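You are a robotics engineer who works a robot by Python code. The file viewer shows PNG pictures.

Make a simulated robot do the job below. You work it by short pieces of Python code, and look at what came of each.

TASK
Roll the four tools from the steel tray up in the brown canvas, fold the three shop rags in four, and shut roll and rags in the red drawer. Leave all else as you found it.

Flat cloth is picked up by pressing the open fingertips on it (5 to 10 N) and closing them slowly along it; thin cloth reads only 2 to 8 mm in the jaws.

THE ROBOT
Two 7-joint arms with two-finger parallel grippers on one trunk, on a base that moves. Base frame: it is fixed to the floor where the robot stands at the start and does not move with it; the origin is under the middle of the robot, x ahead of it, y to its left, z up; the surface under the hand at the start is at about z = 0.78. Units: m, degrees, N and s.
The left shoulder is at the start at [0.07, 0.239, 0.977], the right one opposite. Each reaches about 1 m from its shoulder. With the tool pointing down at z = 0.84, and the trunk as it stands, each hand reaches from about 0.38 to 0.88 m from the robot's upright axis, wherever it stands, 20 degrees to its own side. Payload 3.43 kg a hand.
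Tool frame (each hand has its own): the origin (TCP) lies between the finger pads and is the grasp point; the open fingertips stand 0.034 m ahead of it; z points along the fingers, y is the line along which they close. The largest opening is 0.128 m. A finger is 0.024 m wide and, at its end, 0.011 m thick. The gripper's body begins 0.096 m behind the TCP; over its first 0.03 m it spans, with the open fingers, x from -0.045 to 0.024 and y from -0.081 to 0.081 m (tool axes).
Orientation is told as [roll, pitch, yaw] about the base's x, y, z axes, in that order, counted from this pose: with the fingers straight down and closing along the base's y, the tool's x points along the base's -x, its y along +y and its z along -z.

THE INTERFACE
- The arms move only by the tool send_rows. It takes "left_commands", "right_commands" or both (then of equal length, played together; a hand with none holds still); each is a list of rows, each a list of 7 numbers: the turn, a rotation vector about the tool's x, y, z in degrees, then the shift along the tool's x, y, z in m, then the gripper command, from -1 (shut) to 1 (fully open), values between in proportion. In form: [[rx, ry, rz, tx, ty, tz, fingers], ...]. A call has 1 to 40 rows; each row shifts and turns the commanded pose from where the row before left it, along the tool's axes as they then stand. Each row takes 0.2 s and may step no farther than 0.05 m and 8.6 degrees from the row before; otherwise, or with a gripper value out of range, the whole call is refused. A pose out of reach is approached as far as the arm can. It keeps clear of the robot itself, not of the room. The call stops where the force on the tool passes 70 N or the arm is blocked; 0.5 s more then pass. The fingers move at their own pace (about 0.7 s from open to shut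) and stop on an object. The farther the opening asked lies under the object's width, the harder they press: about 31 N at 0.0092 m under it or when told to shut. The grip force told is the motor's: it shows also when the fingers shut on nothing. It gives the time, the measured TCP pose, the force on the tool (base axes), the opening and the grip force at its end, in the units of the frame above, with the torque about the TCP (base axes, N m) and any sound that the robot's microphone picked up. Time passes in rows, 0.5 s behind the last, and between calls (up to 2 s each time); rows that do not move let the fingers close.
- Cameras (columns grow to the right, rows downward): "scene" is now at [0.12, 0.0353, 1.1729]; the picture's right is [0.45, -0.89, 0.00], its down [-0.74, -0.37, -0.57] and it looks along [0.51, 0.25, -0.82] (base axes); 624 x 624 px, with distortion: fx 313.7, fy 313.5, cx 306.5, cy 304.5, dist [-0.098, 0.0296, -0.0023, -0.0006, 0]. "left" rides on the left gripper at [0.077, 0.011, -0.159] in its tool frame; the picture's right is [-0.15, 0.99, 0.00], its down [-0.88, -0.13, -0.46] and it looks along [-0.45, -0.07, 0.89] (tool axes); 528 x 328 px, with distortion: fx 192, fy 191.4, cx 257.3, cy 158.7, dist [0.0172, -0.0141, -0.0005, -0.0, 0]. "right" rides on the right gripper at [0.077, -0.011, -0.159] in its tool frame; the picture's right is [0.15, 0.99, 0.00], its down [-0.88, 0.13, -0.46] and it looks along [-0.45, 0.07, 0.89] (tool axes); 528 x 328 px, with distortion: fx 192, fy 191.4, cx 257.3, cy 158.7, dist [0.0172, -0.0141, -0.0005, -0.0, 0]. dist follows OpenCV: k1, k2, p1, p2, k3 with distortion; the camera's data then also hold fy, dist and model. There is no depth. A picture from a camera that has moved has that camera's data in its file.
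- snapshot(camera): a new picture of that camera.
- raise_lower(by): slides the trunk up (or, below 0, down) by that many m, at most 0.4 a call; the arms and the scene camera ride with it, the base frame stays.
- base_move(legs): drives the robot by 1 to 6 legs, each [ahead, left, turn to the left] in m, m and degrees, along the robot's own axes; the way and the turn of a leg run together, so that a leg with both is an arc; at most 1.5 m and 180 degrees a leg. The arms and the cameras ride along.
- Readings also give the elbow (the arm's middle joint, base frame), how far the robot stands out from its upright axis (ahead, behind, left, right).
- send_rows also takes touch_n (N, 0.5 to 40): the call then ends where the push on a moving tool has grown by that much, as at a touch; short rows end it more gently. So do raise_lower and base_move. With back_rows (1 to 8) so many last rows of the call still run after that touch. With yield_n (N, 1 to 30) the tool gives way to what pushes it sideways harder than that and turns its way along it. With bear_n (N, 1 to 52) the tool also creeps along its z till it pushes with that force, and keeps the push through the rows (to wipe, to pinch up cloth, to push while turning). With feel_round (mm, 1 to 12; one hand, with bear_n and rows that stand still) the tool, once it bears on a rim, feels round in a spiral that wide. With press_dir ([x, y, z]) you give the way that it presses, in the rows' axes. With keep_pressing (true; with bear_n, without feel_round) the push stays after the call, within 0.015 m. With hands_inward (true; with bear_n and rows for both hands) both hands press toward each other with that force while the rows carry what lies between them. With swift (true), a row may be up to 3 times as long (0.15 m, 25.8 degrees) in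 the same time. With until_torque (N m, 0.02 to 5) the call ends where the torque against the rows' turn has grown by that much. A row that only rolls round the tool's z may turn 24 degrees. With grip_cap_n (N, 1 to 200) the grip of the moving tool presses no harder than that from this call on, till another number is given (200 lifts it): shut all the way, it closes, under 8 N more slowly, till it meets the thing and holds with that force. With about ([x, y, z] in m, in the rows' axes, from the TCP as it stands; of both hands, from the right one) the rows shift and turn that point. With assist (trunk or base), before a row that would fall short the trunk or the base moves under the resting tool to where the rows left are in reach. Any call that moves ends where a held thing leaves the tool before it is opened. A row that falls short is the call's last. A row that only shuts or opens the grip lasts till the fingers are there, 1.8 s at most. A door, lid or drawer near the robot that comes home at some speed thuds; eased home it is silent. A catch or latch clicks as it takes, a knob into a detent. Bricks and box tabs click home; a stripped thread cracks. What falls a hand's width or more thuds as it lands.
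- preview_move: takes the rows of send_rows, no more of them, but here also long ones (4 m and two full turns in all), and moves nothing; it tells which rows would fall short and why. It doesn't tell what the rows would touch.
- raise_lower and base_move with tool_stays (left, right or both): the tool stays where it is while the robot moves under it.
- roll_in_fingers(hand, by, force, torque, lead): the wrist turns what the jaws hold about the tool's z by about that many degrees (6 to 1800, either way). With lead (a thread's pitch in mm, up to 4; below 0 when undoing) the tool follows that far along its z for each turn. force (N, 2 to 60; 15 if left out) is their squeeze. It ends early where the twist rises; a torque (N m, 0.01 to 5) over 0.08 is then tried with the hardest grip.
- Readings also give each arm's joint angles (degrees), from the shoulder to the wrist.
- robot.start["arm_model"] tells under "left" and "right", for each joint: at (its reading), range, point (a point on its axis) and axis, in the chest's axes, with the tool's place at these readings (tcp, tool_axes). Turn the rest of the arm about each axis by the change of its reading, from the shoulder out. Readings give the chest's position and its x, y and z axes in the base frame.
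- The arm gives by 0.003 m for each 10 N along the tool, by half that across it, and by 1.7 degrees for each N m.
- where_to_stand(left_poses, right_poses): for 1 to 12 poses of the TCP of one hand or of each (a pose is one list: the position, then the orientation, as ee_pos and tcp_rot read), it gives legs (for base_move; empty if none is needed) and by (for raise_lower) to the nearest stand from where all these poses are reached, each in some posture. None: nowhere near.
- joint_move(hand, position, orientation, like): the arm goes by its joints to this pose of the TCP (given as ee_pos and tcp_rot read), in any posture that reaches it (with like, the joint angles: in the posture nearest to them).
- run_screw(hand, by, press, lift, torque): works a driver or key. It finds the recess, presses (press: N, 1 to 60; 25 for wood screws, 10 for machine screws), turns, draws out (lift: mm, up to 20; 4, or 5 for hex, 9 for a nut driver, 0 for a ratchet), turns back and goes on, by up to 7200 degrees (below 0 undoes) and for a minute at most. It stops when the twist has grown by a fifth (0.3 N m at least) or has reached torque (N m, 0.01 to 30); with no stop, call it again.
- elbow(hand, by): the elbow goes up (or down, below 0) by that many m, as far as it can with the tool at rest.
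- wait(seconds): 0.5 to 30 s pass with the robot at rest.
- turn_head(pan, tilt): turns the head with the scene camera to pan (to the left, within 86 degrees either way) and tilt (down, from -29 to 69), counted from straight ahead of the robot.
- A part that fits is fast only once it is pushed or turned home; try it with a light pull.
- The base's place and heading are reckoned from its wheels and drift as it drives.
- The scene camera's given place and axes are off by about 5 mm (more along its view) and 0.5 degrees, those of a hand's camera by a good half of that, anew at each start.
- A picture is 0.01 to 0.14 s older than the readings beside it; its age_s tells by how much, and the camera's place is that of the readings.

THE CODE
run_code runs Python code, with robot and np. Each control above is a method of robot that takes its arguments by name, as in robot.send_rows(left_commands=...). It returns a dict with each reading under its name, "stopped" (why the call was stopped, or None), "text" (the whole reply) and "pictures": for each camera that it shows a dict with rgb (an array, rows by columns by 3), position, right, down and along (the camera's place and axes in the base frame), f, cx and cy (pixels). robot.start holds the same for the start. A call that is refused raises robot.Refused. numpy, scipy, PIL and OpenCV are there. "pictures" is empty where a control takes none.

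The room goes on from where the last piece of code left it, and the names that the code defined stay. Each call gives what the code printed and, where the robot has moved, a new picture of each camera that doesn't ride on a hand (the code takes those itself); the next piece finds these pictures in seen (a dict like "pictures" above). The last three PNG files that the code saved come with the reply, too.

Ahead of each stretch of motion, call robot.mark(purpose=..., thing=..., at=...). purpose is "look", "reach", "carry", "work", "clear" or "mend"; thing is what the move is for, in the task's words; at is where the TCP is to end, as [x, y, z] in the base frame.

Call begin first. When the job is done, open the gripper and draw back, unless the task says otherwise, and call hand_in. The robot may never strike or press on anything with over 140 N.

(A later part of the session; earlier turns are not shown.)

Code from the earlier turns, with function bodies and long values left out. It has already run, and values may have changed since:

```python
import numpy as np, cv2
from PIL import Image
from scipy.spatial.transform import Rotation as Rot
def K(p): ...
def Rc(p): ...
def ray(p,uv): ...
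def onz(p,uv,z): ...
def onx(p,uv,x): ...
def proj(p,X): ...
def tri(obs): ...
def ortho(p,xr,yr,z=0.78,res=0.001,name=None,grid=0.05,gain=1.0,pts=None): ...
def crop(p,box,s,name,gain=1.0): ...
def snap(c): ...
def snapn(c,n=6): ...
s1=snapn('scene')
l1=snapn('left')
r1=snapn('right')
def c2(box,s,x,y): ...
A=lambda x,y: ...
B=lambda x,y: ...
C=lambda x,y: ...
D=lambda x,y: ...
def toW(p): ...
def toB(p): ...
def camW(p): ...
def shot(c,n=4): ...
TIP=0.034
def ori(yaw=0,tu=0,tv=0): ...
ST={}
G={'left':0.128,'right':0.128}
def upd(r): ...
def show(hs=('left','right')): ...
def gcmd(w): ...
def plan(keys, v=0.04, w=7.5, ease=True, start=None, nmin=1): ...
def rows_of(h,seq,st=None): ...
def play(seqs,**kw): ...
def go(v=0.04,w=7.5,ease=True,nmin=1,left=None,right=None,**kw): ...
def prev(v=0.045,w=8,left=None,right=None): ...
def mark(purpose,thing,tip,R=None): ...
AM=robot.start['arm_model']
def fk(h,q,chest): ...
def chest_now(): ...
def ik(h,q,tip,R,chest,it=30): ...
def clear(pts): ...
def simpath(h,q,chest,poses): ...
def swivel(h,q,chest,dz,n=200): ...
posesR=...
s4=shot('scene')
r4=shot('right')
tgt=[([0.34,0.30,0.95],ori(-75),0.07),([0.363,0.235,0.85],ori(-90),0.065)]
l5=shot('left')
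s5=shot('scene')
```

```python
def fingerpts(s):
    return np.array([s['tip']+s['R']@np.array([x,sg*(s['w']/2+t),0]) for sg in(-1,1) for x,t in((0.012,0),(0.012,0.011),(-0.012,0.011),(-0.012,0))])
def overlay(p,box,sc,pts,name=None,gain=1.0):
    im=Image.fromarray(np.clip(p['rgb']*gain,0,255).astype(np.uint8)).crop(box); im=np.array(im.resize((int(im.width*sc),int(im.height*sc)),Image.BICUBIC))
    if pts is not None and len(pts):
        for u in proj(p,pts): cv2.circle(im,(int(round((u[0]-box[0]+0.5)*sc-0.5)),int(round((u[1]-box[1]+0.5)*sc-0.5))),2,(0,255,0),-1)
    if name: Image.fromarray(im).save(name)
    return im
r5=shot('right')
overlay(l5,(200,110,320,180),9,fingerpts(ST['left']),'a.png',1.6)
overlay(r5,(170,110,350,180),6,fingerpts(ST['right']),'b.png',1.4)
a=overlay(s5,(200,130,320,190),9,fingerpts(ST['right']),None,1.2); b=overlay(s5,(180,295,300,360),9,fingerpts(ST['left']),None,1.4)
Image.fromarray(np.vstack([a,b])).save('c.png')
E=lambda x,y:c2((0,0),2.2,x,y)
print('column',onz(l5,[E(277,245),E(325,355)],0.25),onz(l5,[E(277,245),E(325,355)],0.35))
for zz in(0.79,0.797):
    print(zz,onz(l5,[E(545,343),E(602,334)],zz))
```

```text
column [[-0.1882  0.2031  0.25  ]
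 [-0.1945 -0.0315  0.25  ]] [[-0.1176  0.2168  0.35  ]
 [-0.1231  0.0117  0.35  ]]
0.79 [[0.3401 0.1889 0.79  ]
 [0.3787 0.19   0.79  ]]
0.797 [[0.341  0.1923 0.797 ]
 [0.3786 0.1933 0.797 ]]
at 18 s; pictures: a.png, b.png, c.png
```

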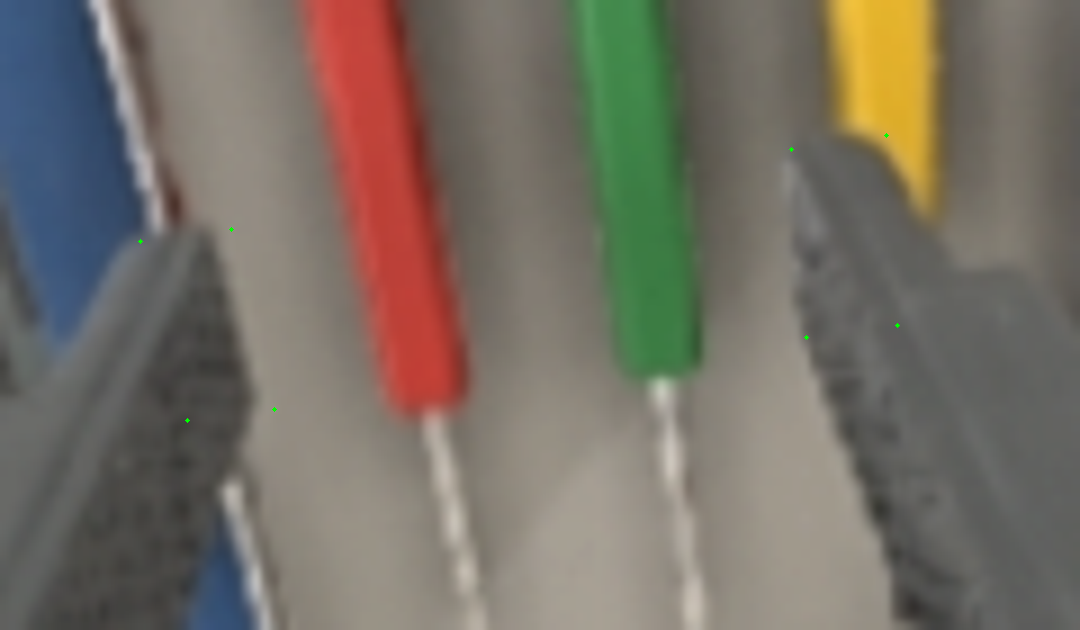

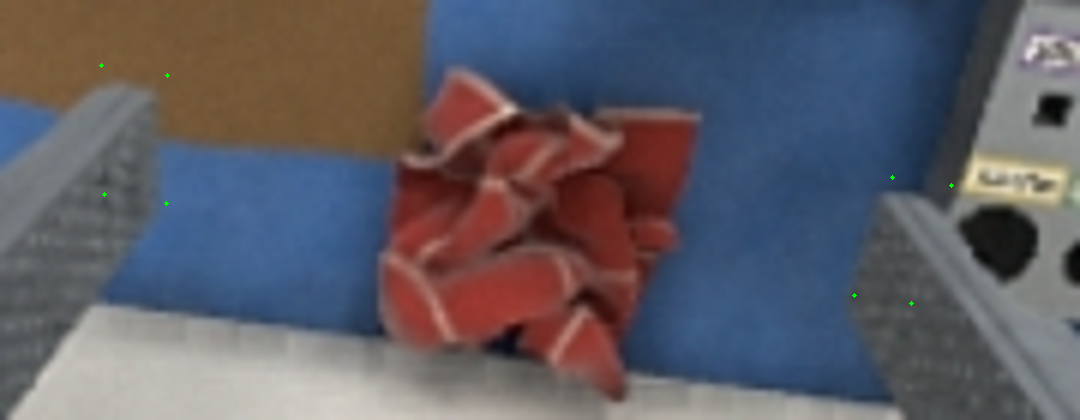

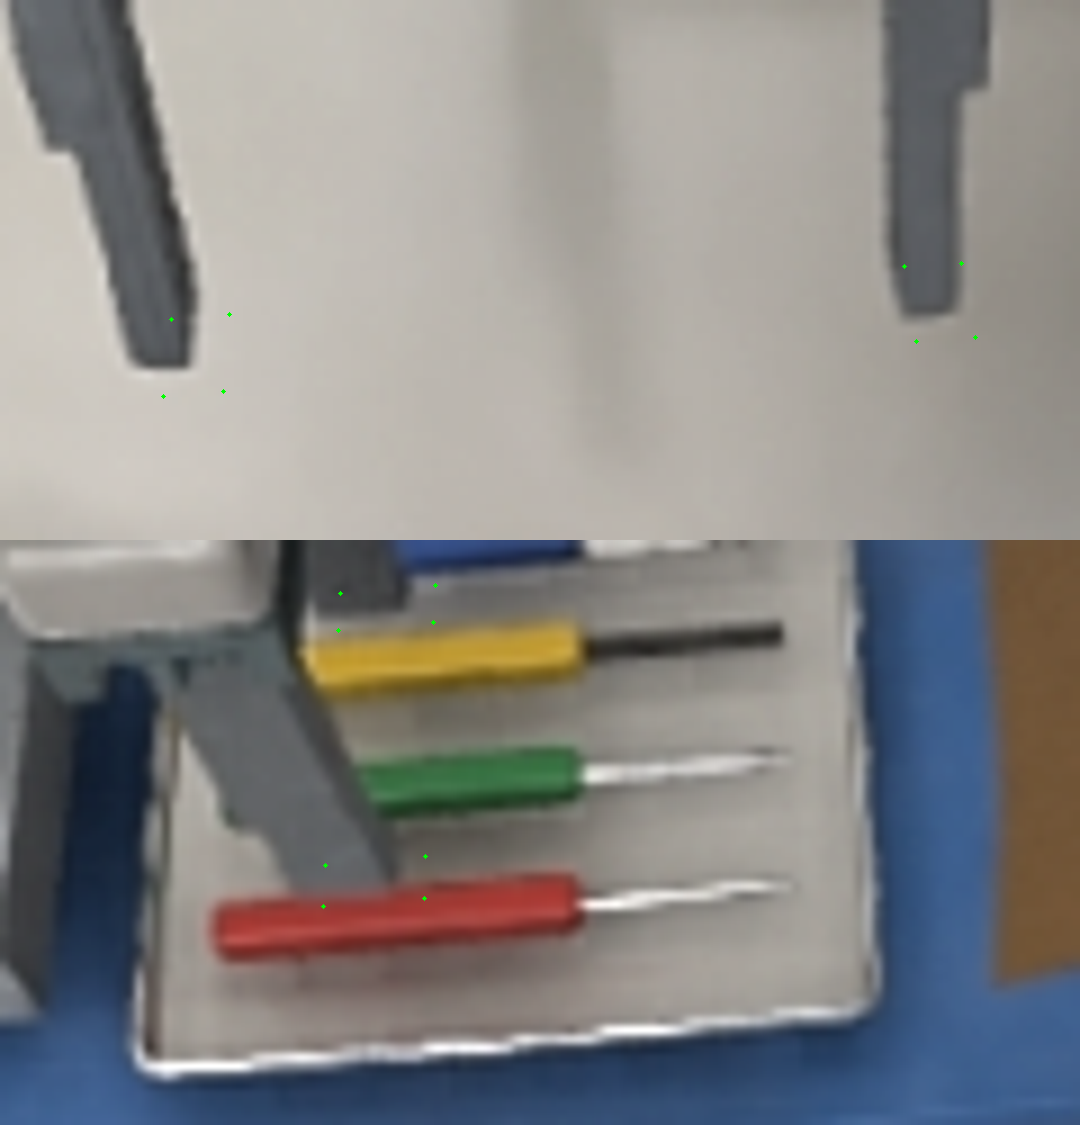

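```python
crop(s5,(170,225,410,365),5,'a.png',1.3)
crop(r5,(0,0,400,180),3,'b.png',1.2)
crop(l5,(190,30,430,210),5,'c.png',1.5)
```

```text
at 18 s; pictures: a.png, b.png, c.png
```

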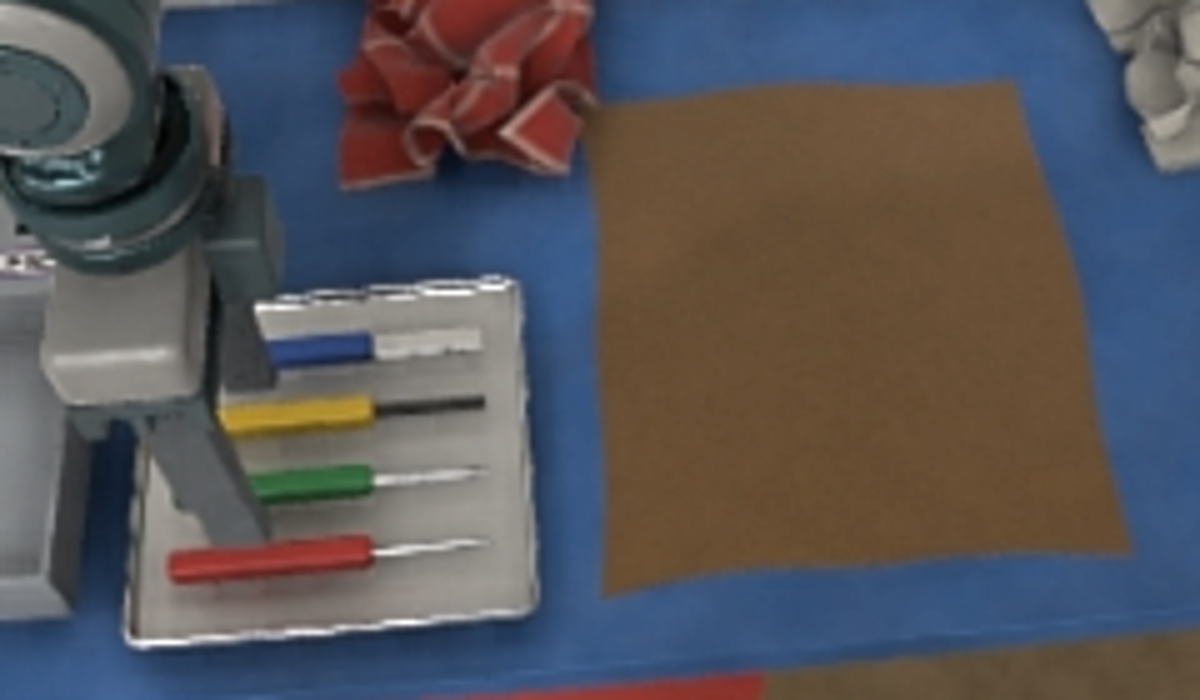

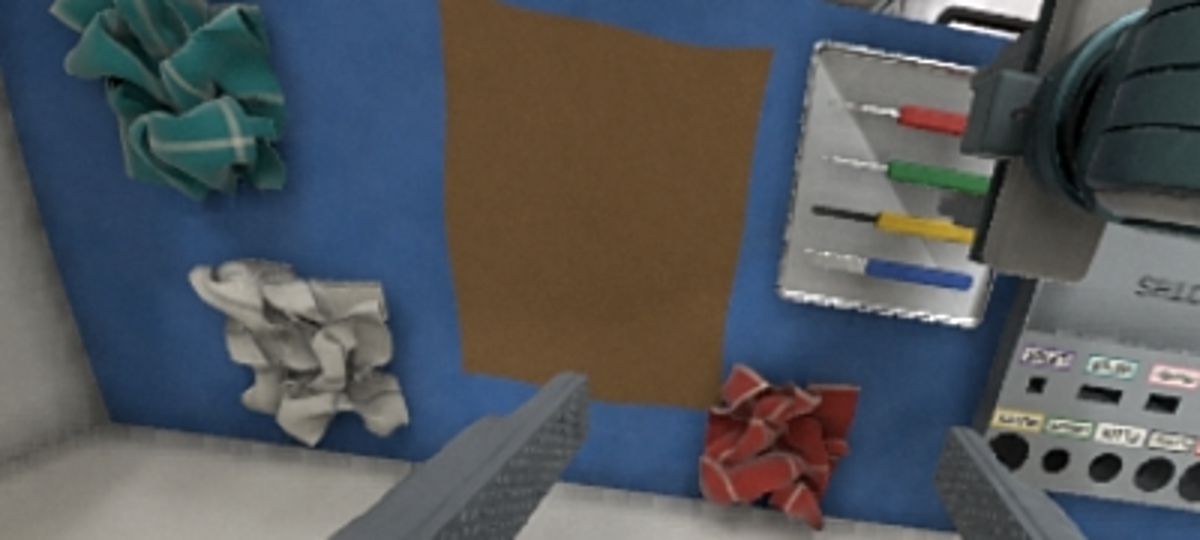

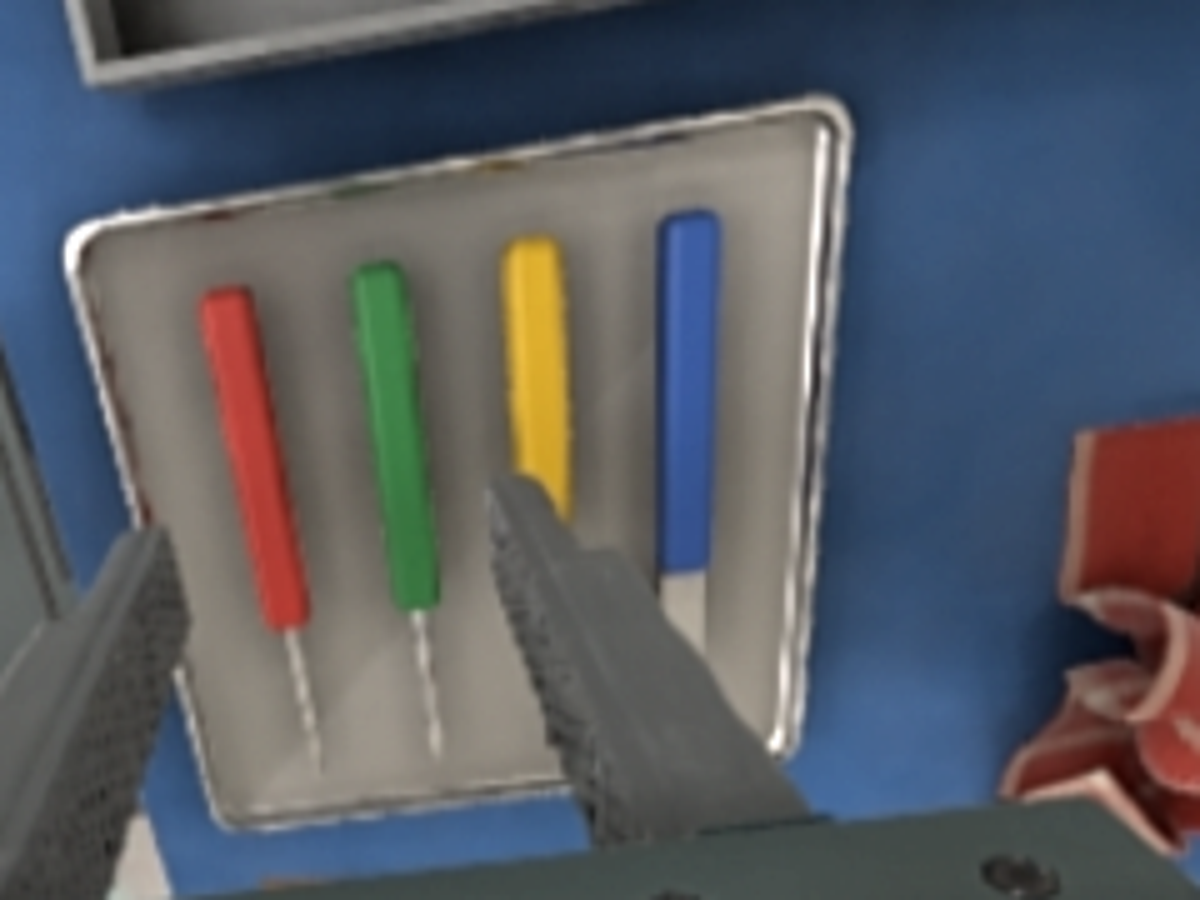

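```python
from scipy.optimize import least_squares
a_=lambda x,y:c2((170,225),5,x,y); b_=lambda x,y:c2((0,0),3,x,y); c_=lambda x,y:c2((190,30),5,x,y)
for p,n in((s5,'scene'),(l5,'left'),(r5,'right')): p['cam']=n
s1w,l1w,r1w=[dict(camW(p),cam=n) for p,n in((s1,'scene'),(l1,'left'),(r1,'right'))]
LM={'red root':[(s5,a_(372,552)),(r5,b_(899,115))],'green root':[(s5,a_(372,480)),(r5,b_(888,169))],
 'red rag':[(s5,a_(340,190)),(r5,b_(860,386)),(l5,c_(1075,432))],'cNL':[(s5,a_(604,598)),(r5,b_(774,48))],'cFR':[(s5,a_(1016,82)),(r5,b_(463,371))],
 'white':[(s5,a_(1161,172)),(r5,b_(383,281))],'org':[(s5,a_(48,578)),(l5,c_(88,86))],
 'trayNL':[(s5,a_(130,641)),(l5,c_(76,240))],'trayNR':[(s5,a_(531,606)),(r5,b_(821,46)),(l5,c_(224,822))],'trayFR':[(s5,a_(514,282)),(r5,b_(782,291)),(l5,c_(790,750))],'trayFL':[(r5,b_(978,322)),(l5,c_(840,108))],
 'redend':[(s5,a_(170,563)),(l5,c_(226,289))],'yel tip':[(s5,a_(485,402)),(r5,b_(812,210))],
 'b1':[(s1w,A(884,174)),(r1w,B(222,116))],'b2':[(s1w,A(882,204)),(r1w,B(244,60))],'c1':[(s1w,D(730,483)),(r1w,D(81,151))],'rr1':[(s1w,D(328,542)),(r1w,D(659,256))],
 'rs':[(s1w,A(590,606)),(l1w,C(36,578))],'h1':[(s1w,D(275,937)),(l1w,C(368,148))],'h2':[(s1w,D(94,950)),(l1w,C(818,148))],'ot':[(s1w,D(57,781)),(l1w,C(505,590))]}
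fl=fingerpts(ST['left']); fr=fingerpts(ST['right'])
def shifted(p,X,d): return [(p,x,u+np.array(d)) for x,u in zip(X,proj(p,X))]
KN=shifted(l5,[fl[:4].mean(0)],(-1.6,-0.5))+shifted(l5,[fl[4:].mean(0)],(-0.6,-0.7))+shifted(r5,[fr[:4].mean(0)],(-1.0,2.5))+shifted(r5,[fr[4:].mean(0)],(-0.3,2.5))+shifted(s5,[fr[:4].mean(0)],(-1.8,-2.4))+shifted(s5,[fr[4:].mean(0)],(-3.4,-2.7))+shifted(s5,[fl.mean(0)],(-3.1,-1.8))
def corr(p,x):
    q=dict(p); R=Rc(p); q['position']=np.array(p['position'])+R@x[3:]; R2=R@Rot.from_rotvec(x[:3]).as_matrix()
    q['right'],q['down'],q['along']=R2.T; return q
names=list(LM); X0=np.array([tri(LM[n])[0] for n in names]); CI={'scene':0,'left':1,'right':2}
def res(z):
    m=z[:18].reshape(3,6); X=z[18:].reshape(-1,3); o=[]
    for n,x in zip(names,X):
        for p,uv in LM[n]: o+=list((proj(corr(p,m[CI[p['cam']]]),x)[0]-uv)/0.5)
    for p,x,uv in KN: o+=list((proj(corr(p,m[CI[p['cam']]]),x)[0]-uv)/0.5)
    o+=list(m[:,:3].ravel()/np.radians(0.45))+list(m[:,3:].ravel()/0.004)
    zz=[X[names.index(n),2] for n in('red rag','cNL','cFR','white','c1','rr1')]; o+=list((zz-np.mean(zz))/0.001)
    return np.array(o)
sol=least_squares(res,np.r_[np.zeros(18),X0.ravel()],x_scale=0.001)
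MC=sol.x[:18].reshape(3,6); print(np.degrees(MC[:,:3]),MC[:,3:],np.std(sol.fun))
for n,x in zip(names,sol.x[18:].reshape(-1,3)): print(n,x)
def shot(c,n=4):
    p=corr(camW(snapn(c,n)),MC[CI[c]]); p['cam']=c; return p
l5c=corr(l5,MC[1]); r5c=corr(r5,MC[2]); s5c=corr(s5,MC[0])
ortho(l5c,(0.28,0.52),(0.08,0.36),z=0.797,res=0.0003,grid=0.02,name='a.png')
ortho(r5c,(0.25,0.75),(-0.5,0.35),name='b.png');ortho(s5c,(0.25,0.75),(-0.5,0.35),name='c.png')
```

```text
[[-0.4232  0.2483 -0.2186]
 [-0.1345  0.0505  0.1442]
 [ 0.1699  0.0314  0.0008]] [[ 0.0021 -0.0023  0.0057]
 [ 0.0009 -0.0001  0.003 ]
 [ 0.0008 -0.0018 -0.0007]] 0.47950365285489727
red root [0.3429 0.1895 0.7841]
green root [0.3809 0.1897 0.7848]
red rag [0.5664 0.2097 0.777 ]
cNL [0.3137 0.0841 0.777 ]
cFR [ 0.6112 -0.1738  0.7773]
white [ 0.5377 -0.2391  0.7773]
org [0.3259 0.3282 0.8177]
trayNL [0.3072 0.2996 0.7851]
trayNR [0.308  0.1186 0.7855]
trayFR [0.4911 0.1185 0.7842]
trayFL [0.4895 0.3006 0.7874]
redend [0.3422 0.2833 0.79  ]
yel tip [0.4202 0.1341 0.784 ]
b1 [0.4629 0.1333 0.7887]
b2 [0.4526 0.1333 0.7889]
c1 [ 0.6115 -0.176   0.7772]
rr1 [0.5678 0.2081 0.7777]
rs [0.3403 0.1873 0.7919]
h1 [0.2525 0.2267 0.6927]
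h2 [0.253  0.3588 0.6922]
ot [0.3267 0.3299 0.8167]
at 18 s; pictures: a.png, b.png, c.png
```

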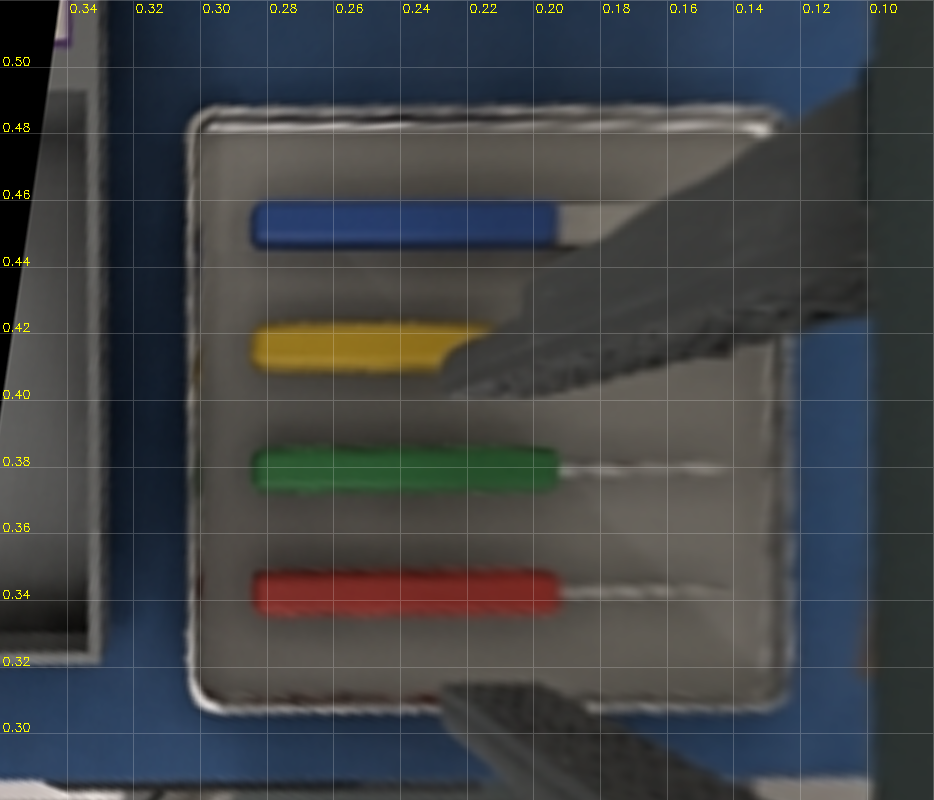

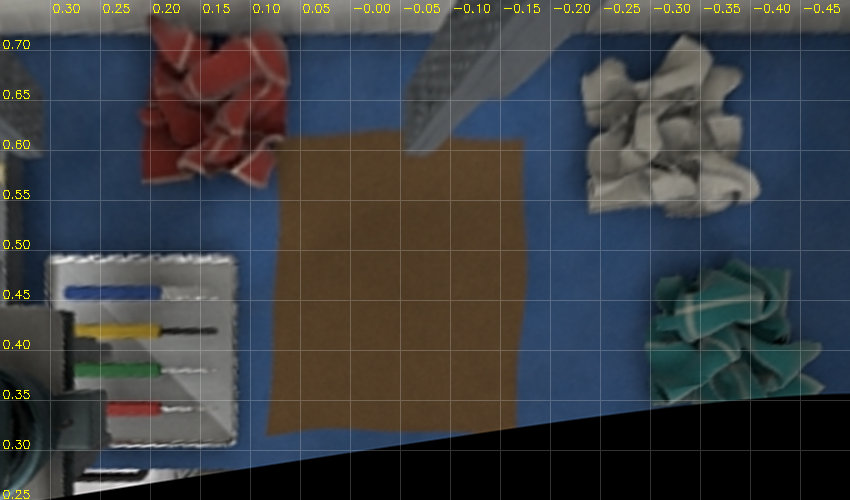

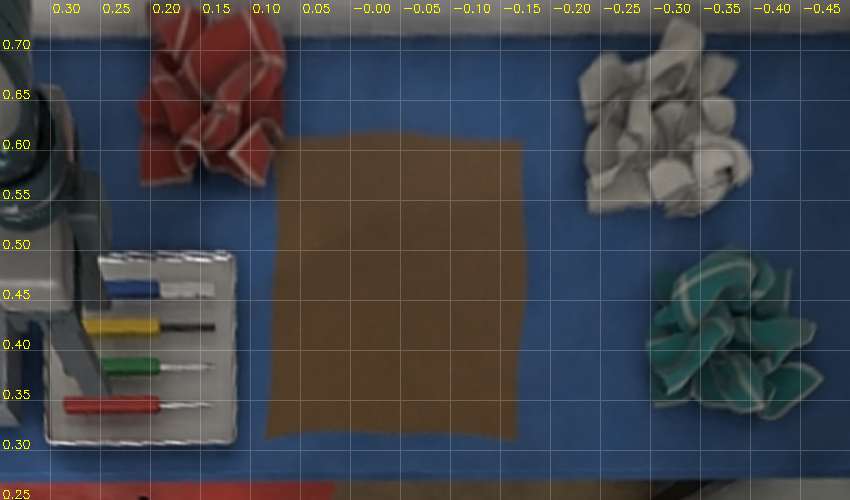

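```python
ZT=0.776
mark('reach','red and green tools',[0.361,0.224,0.782])
go(left=[([0.361,0.224,0.815],ori(-90),0.063),([0.361,0.224,0.794],None,None)],v=0.025); show(['left'])
go(left=[([0.361,0.224,0.782],ori(-90),None)],v=0.005,ease=False,touch_n=4); show(['left'])
def grip(hs,w,n=4,**kw):
    a={h+'_commands':[[0,0,0,0,0,0,gcmd(G[h]+(w-G[h])*(i+1)/n)] for i in range(n)] for h in hs}
    upd(robot.send_rows(**a,**kw))
    for h in hs: G[h]=w
p=shot('left'); crop(p,(190,60,370,210),5,'a.png',1.5)
```

```text
t 19.2 stopped None
left tip [0.3611 0.2236 0.7943] rpy [  0.    0.3 -89.9] F [-0.3  0.1  0.2] w 0.0631 gf 0.1 q [91.4, 27.8, -125.4, 117.3, 73.4, -59.3, 3.6] el [0.34 0.51 1.25]
  > left joints allow a turn about the tool's z of: [180.0, -180.0]
t 20.8 stopped stopped in row 3 (left hand): the force on the tool changed by as much as was asked; the commanded pose now lies on the row's line, as far along as the tool got
left tip [0.3612 0.2236 0.7839] rpy [ -0.1  -0.2 -90.4] F [ 0.1 -0.9  0.3] w 0.0631 gf 0.1 q [90.3, 27.9, -125.6, 116.5, 72.3, -58.4, 2.9] el [0.34 0.51 1.24]
  > left joints allow a turn about the tool's z of: [180.0, -180.0]
  > stopped in row 3 (left hand): the force on the tool changed by as much as was asked; the commanded pose now lies on the row's line, as far along as the tool got
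at 21 s; pictures: scene, a.png
```

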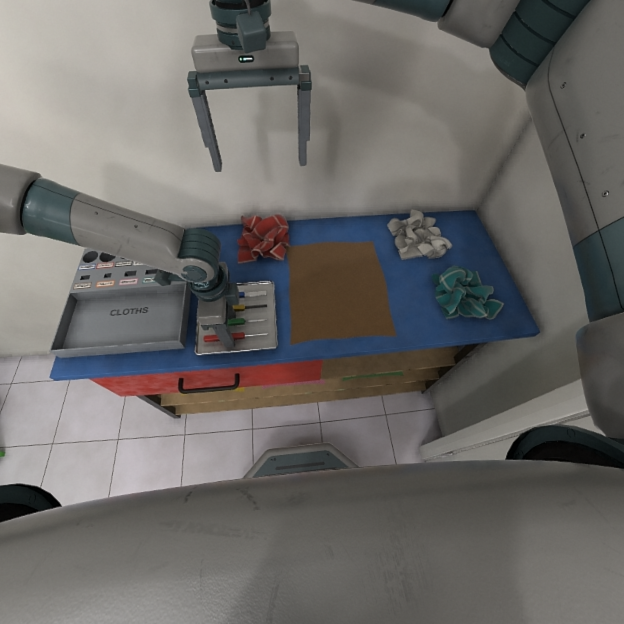

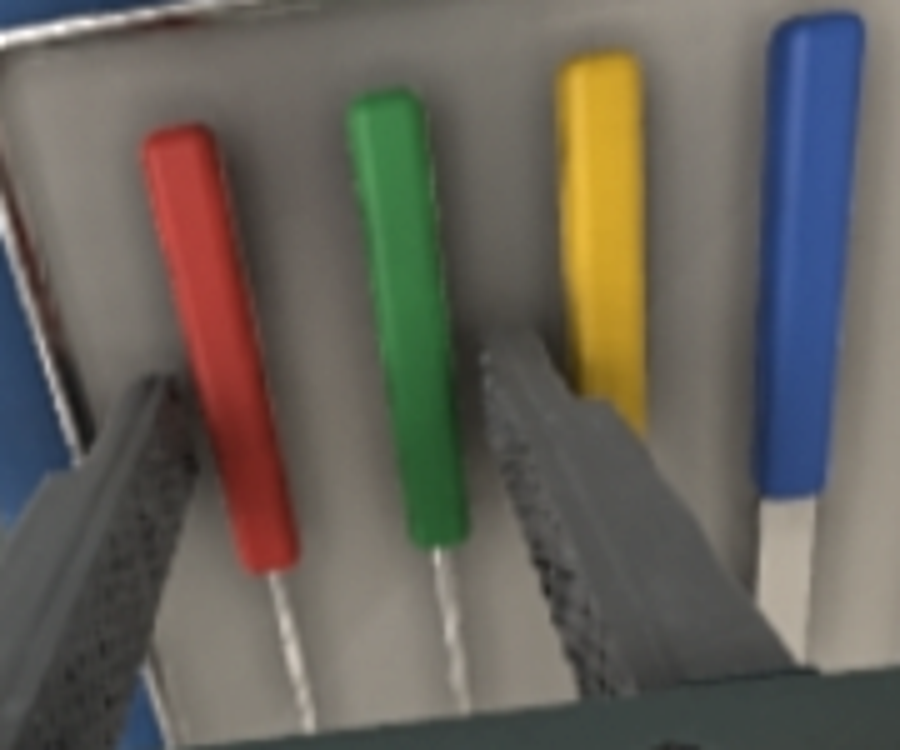

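```python
mark('reach','red and green tools',[0.361,0.224,0.7855])
t=np.array([0.361,0.2236,0.7855])
play({'left':[(t,ori(-90),w_) for w_ in(0.054,0.045,0.036,0.028,0.020,0.020)]}); show(['left'])
p=shot('left'); crop(p,(190,60,370,210),5,'a.png',1.5)
```

```text
t 27.5 stopped None
left tip [0.3609 0.2237 0.7854] rpy [  0.1   0.1 -89.8] F [-0.1 -0.3 -0.2] w 0.027 gf 22.3 q [90.3, 27.8, -125.5, 116.8, 72.2, -58.9, 3.8] el [0.34 0.51 1.24]
  > left joints allow a turn about the tool's z of: [180.0, -180.0]
at 28 s; pictures: scene, a.png
```

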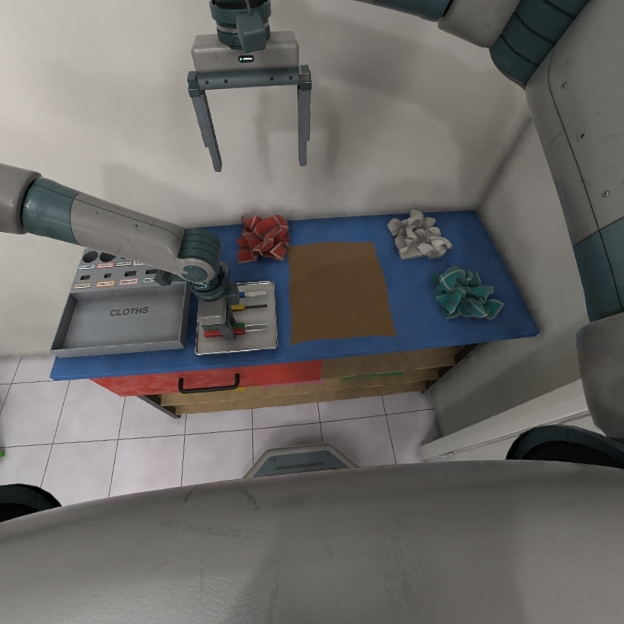

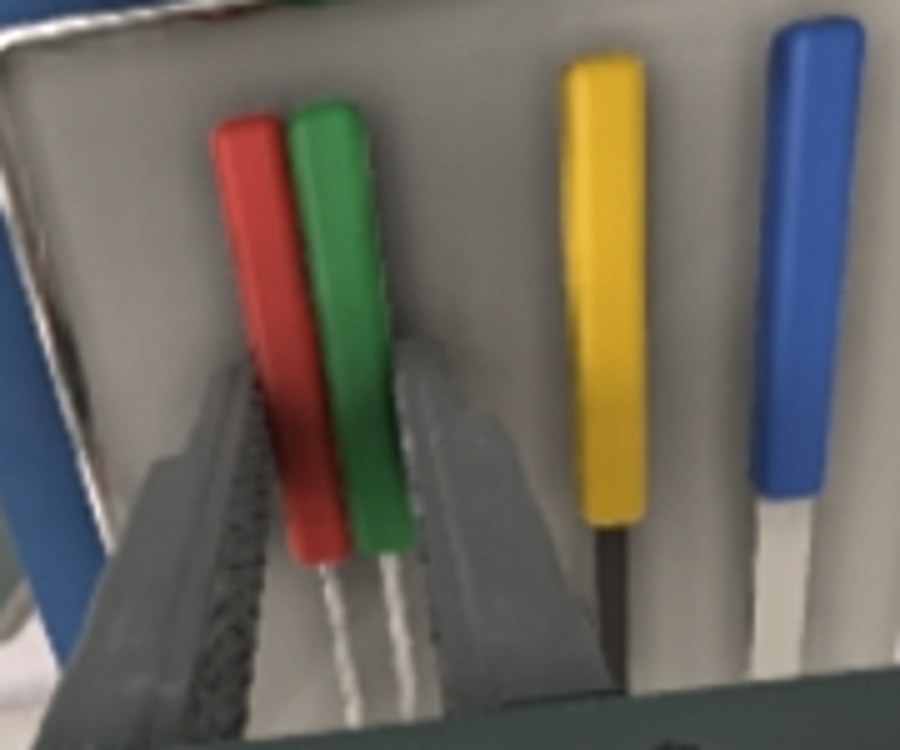

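```python
ch=chest_now()
for dz in(0,0.08,0.14,0.2):
    q=swivel('right',ST['right']['q'],ch,dz) if dz else ST['right']['q']
    print(dz,np.round(q),fk('right',q,ch)[2][3])
    for o in simpath('right',q,ch,[([0.47,-0.17,0.92],ori(90)),([0.32,-0.128,0.78],ori(90)),([0.45,-0.128,0.8],ori(90,-30)),([0.61,-0.128,0.78],ori(90))]): print('   ',*o)
```

```text
0 [103.  12. -87.  87. 102. -97.  76.] [ 0.3709 -0.2084  1.3558]
    [0.47, -0.17, 0.92] 0.024 0.0 [ 0.27 -0.44  1.23] [ 85.  47. -93. 106.  85. -84. -31.]
    [0.32, -0.128, 0.78] 0.01 0.0 [ 0.25 -0.45  1.14] [  70.   48. -102.  125.   63.  -77.   -8.]
    [0.45, -0.128, 0.8] 0.029 0.0 [ 0.33 -0.32  1.15] [ 74.  28. -98.  70. 102. -93. -49.]
    [0.61, -0.128, 0.78] 0.055 0.0 [ 0.34 -0.31  1.16] [ 76.  26. -98.  64.  84. -72. -50.]
0.08 [ 116.   11. -106.   87.  116.  -82.   71.] [ 0.3441 -0.1993  1.4365]
    [0.47, -0.17, 0.92] 0.034 0.0 [ 0.28 -0.43  1.29] [  99.   45. -113.  106.   91.  -72.  -30.]
    [0.32, -0.128, 0.78] 0.03 0.0 [ 0.28 -0.43  1.21] [  84.   44. -121.  125.   64.  -65.   -1.]
    [0.45, -0.128, 0.8] 0.054 0.0 [ 0.35 -0.31  1.19] [  83.   26. -115.   70.  114.  -84.  -52.]
    [0.61, -0.128, 0.78] 0.055 0.0 [ 0.36 -0.3   1.2 ] [  84.   24. -115.   64.   97.  -63.  -50.]
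0.14 [ 127.    6. -123.   87.  130.  -70.   63.] [ 0.3118 -0.1685  1.4982]
    [0.47, -0.17, 0.92] 0.051 0.0 [ 0.29 -0.41  1.35] [ 109.   40. -130.  106.   98.  -61.  -31.]
    [0.32, -0.128, 0.78] 0.052 0.0 [ 0.31 -0.39  1.26] [  95.   37. -136.  125.   65.  -53.    5.]
    [0.45, -0.128, 0.8] 0.08 0.0 [ 0.36 -0.29  1.22] [  88.   23. -127.   70.  124.  -78.  -56.]
    [0.61, -0.128, 0.78] 0.055 0.0 [ 0.37 -0.28  1.23] [  89.   21. -128.   64.  109.  -56.  -52.]
0.2 [ 137.   -3. -141.   87.  152.  -59.   47.] [ 0.2658 -0.1053  1.5518]
    [0.47, -0.17, 0.92] 0.082 0.0 [ 0.3  -0.36  1.41] [ 118.   32. -146.  106.  108.  -47.  -35.]
    [0.32, -0.128, 0.78] 0.082 0.0 [ 0.33 -0.36  1.3 ] [ 101.   31. -146.  125.   64.  -45.   10.]
    [0.45, -0.128, 0.8] 0.08 0.0 [ 0.37 -0.28  1.24] [  91.   21. -134.   70.  129.  -75.  -58.]
    [0.61, -0.128, 0.78] 0.055 0.0 [ 0.37 -0.26  1.25] [  92.   19. -135.   64.  115.  -52.  -54.]
at 28 s; pictures: none, as the robot has not moved
```

```python
mark('carry','red and green tools',[0.418,-0.025,0.784])
upd(robot.elbow(hand='right',by=0.15)); show(['right'])
go(left=[([0.361,0.224,0.82],None,None),([0.39,0.14,0.84],None,None),([0.41,0.07,0.83],None,None)],
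   right=[([0.485,0.07,1.115],ori(15),0.11),([0.49,-0.03,1.04],ori(50),0.08),([0.49,-0.11,0.97],ori(80),0.05)]); show()
print(clear(fk('right',ST['right']['q'],chest_now())[2]))
```

```text
t 29.7 stopped None
right tip [0.4854 0.1096 1.1295] rpy [-0.1  0.1  0.3] F [-0.2 -0.1  0.4] w 0.1281 gf 0.2 q [128.6, 4.6, -126.0, 86.8, 134.1, -67.5, 60.1] el [ 0.3  -0.16  1.51]
t 34.0 stopped None
left tip [0.4101 0.0705 0.8293] rpy [  0.1   0.2 -89.8] F [ 0.   0.  -0.5] w 0.027 gf 21.9 q [91.4, 9.5, -116.7, 100.5, 85.9, -63.8, 1.6] el [0.38 0.37 1.25]
right tip [ 0.4889 -0.1102  0.9711] rpy [ 0.1 -0.2 80.1] F [-0.1  0.2  0.2] w 0.049 gf 0.0 q [112.1, 33.7, -125.1, 103.1, 104.2, -64.7, -19.1] el [ 0.31 -0.36  1.38]
  > left joints allow a turn about the tool's z of: [170.0, -170.0]
  > right joints allow a turn about the tool's z of: [200.0, -150.0]
0.08229913242752471
at 34 s; pictures: scene
```

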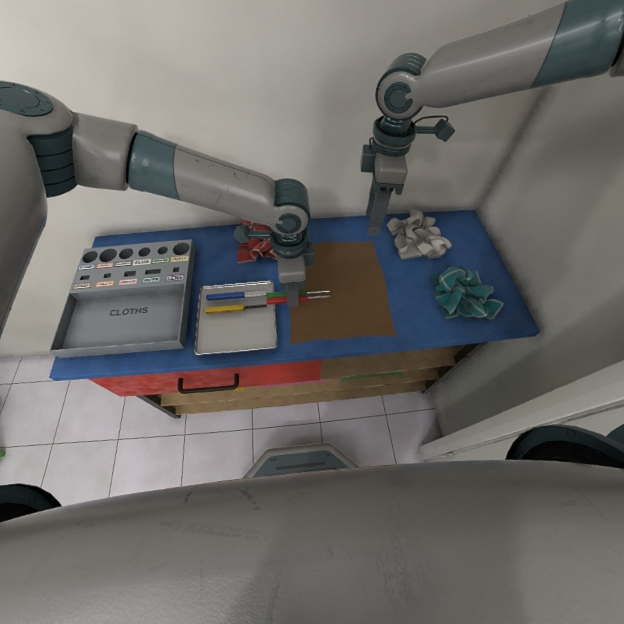

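```python
mark('carry','red and green tools',[0.418,-0.028,0.784])
go(left=[([0.418,-0.015,0.812],None,None),([0.418,-0.028,0.794],ori(-90),None)],right=[([0.49,-0.15,0.96],ori(88),0.045),([0.49,-0.16,0.955],ori(90),0.045)],v=0.035)
go(left=[([0.418,-0.028,0.778],ori(-90),None)],v=0.004,ease=False,touch_n=3); show()
print(clear(fk('right',ST['right']['q'],chest_now())[2]))
p=shot('left'); crop(p,(150,40,410,210),4,'a.png',1.5)
p=shot('right'); crop(p,(0,0,528,328),2,'b.png',1.2)
```

```text
t 37.6 stopped stopped in row 5 (left hand): the force on the tool changed by as much as was asked; the commanded pose now lies on the row's line, as far along as the tool got
left tip [ 0.4183 -0.0279  0.782 ] rpy [ -0.1   0.  -90.2] F [-0.2 -0.5  0.3] w 0.027 gf 21.5 q [85.2, -3.8, -116.8, 83.6, 87.7, -63.1, -1.4] el [0.37 0.27 1.21]
right tip [ 0.4899 -0.1606  0.9553] rpy [ 0.   0.  89.6] F [-0.3  0.9  0.7] w 0.046 gf 0.1 q [108.8, 40.2, -122.7, 103.2, 99.9, -67.4, -32.4] el [ 0.29 -0.4   1.35]
  > left joints allow a turn about the tool's z of: [170.0, -170.0]
  > stopped in row 5 (left hand): the force on the tool changed by as much as was asked; the commanded pose now lies on the row's line, as far along as the tool got
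0.05004893099117033
at 38 s; pictures: scene, a.png, b.png
```

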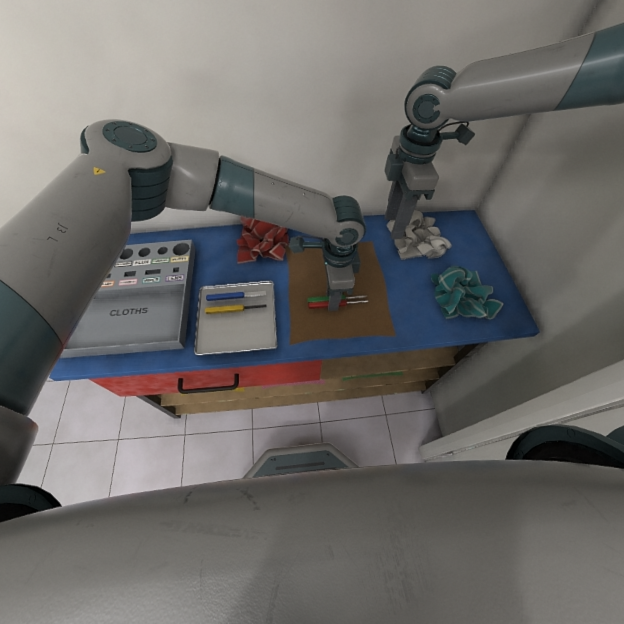

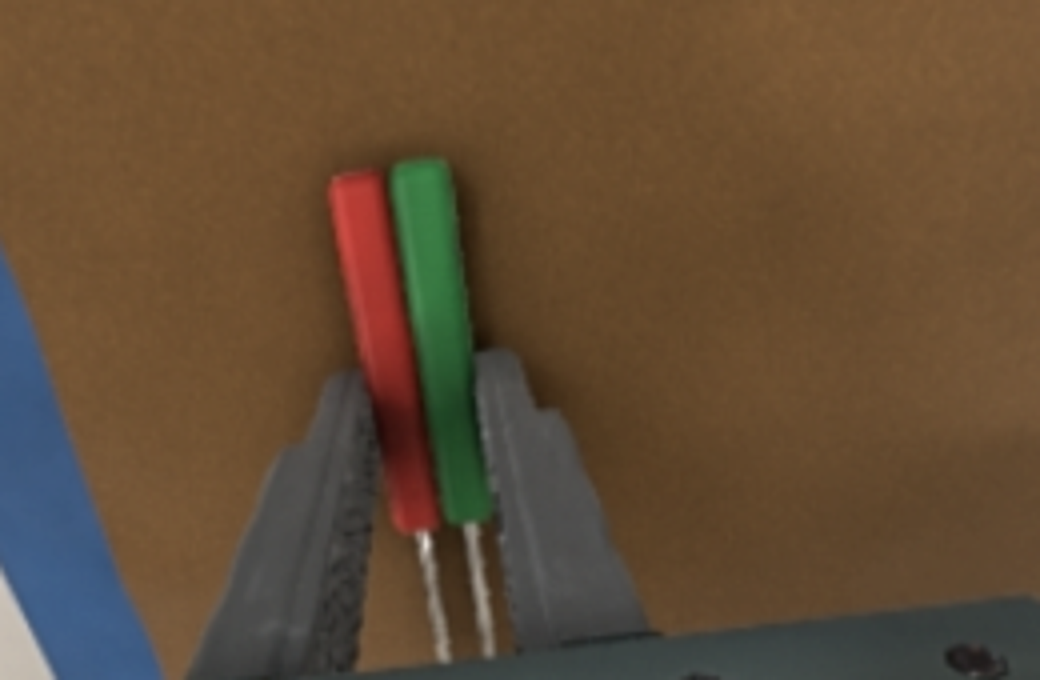

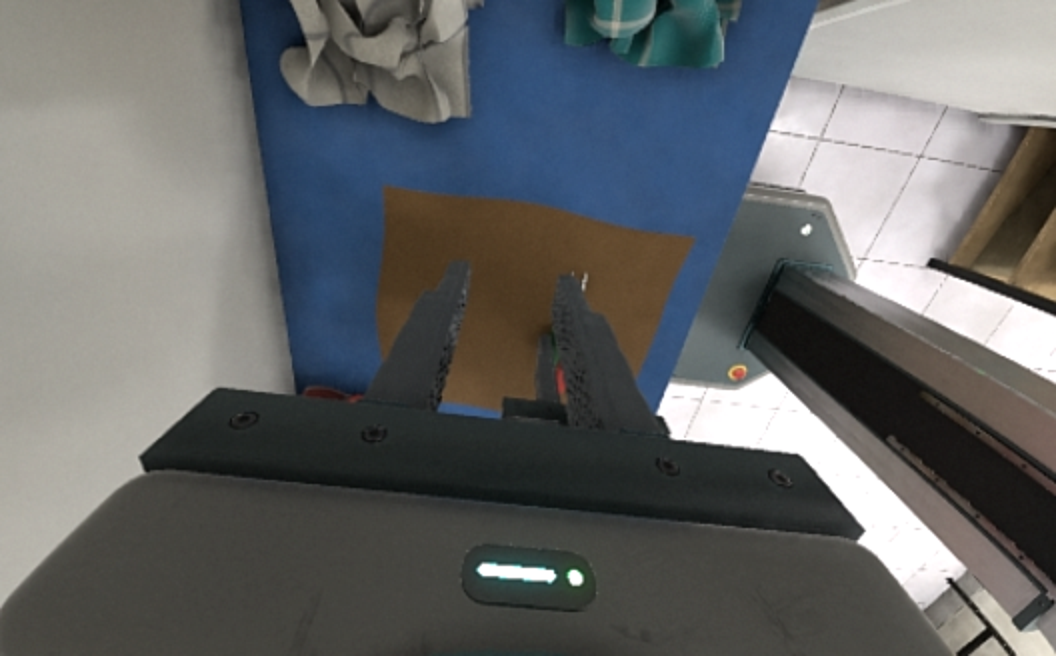

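```python
mark('reach','yellow and blue tools',[0.434,0.224,0.7855])
t=ST['left']['tip']+[0,0,0.0007]
s=[(t,ori(-90),w_) for w_ in(0.028,0.036,0.038)]
s+=plan({'left':[([0.418,-0.028,0.81],None,0.040),([0.424,0.05,0.845],None,0.05),([0.434,0.2,0.835],None,0.063),([0.434,0.224,0.808],ori(-90),0.063)]},start={'left':s[-1]})['left']
play({'left':s}); show(['left'])
p=shot('left'); ortho(p,(0.36,0.52),(0.12,0.32),z=0.797,res=0.0002,grid=0.02,name='a.png')
```

```text
t 42.2 stopped None
left tip [0.4333 0.2242 0.8073] rpy [  0.1  -0.2 -89.9] F [-0.3  0.1 -0.1] w 0.0612 gf 0.0 q [92.4, 27.4, -122.2, 105.9, 82.6, -59.3, -10.2] el [0.34 0.5  1.25]
  > left joints allow a turn about the tool's z of: [160.0, -180.0]
at 42 s; pictures: scene, a.png
```

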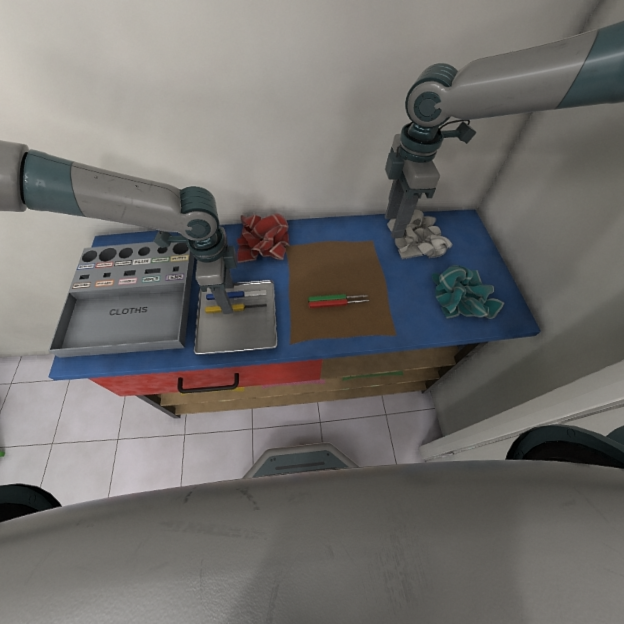

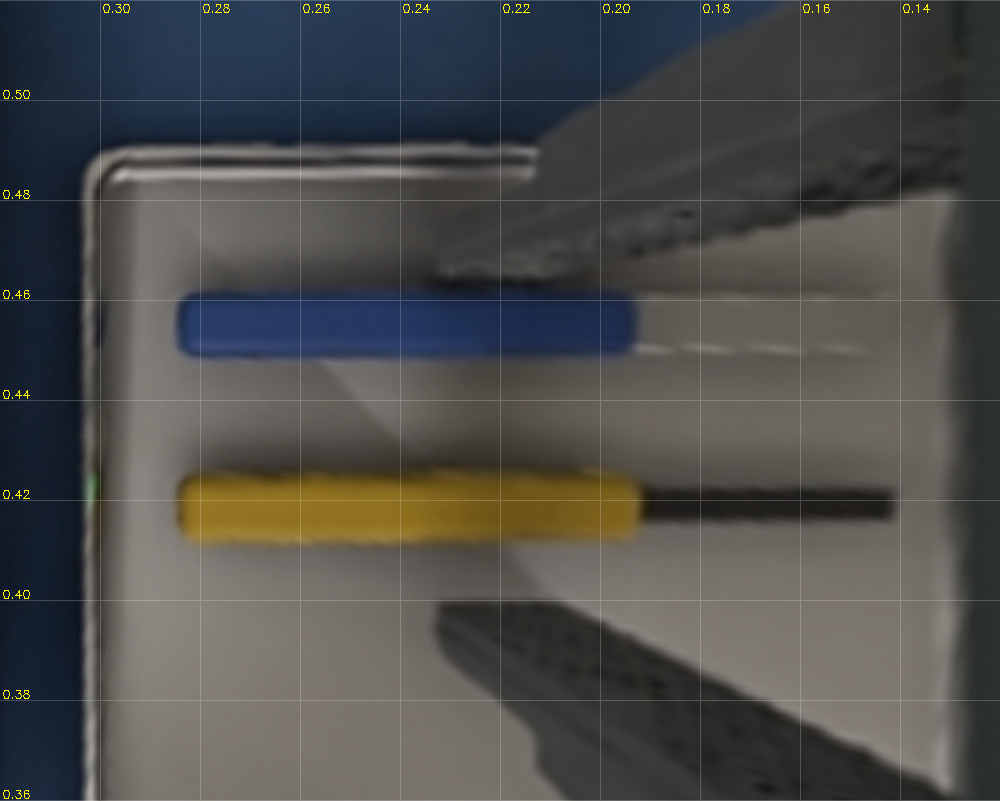

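```python
s=plan({'left':[([0.4365,0.224,0.80],ori(-90),0.064),([0.4365,0.224,0.7858],None,0.064)]},v=0.012)['left']
s+=[(s[-1][0],ori(-90),w_) for w_ in(0.064,0.054,0.045,0.036,0.028,0.020,0.020)]
play({'left':s}); show(['left'])
if 0.025<ST['left']['w']<0.03:
    mark('carry','yellow and blue tools',[0.418,-0.028,0.797])
    go(left=[([0.4365,0.224,0.82],None,None),([0.43,0.14,0.84],None,None),([0.419,-0.01,0.825],None,None),([0.418,-0.028,0.808],ori(-90),None)]); show(['left'])
p=shot('left'); crop(p,(150,40,410,210),4,'a.png',1.5)
sc=shot('scene'); crop(sc,(280,250,400,350),9,'b.png',1.4)
```

```text
t 49.7 stopped None
left tip [0.4364 0.2235 0.7857] rpy [ -0.2  -0.1 -89.9] F [-0.1 -0.6  0. ] w 0.027 gf 21.0 q [90.1, 26.6, -122.5, 103.4, 81.7, -58.4, -11.1] el [0.35 0.5  1.24]
  > left joints allow a turn about the tool's z of: [160.0, -190.0]
t 52.1 stopped None
left tip [ 0.4175 -0.0285  0.8067] rpy [  0.    0.2 -89.9] F [-0.2  0.1 -0.1] w 0.027 gf 20.1 q [87.1, -3.3, -115.2, 85.4, 88.6, -64.9, -0.5] el [0.38 0.28 1.22]
  > left joints allow a turn about the tool's z of: [170.0, -170.0]
at 53 s; pictures: scene, a.png, b.png
```

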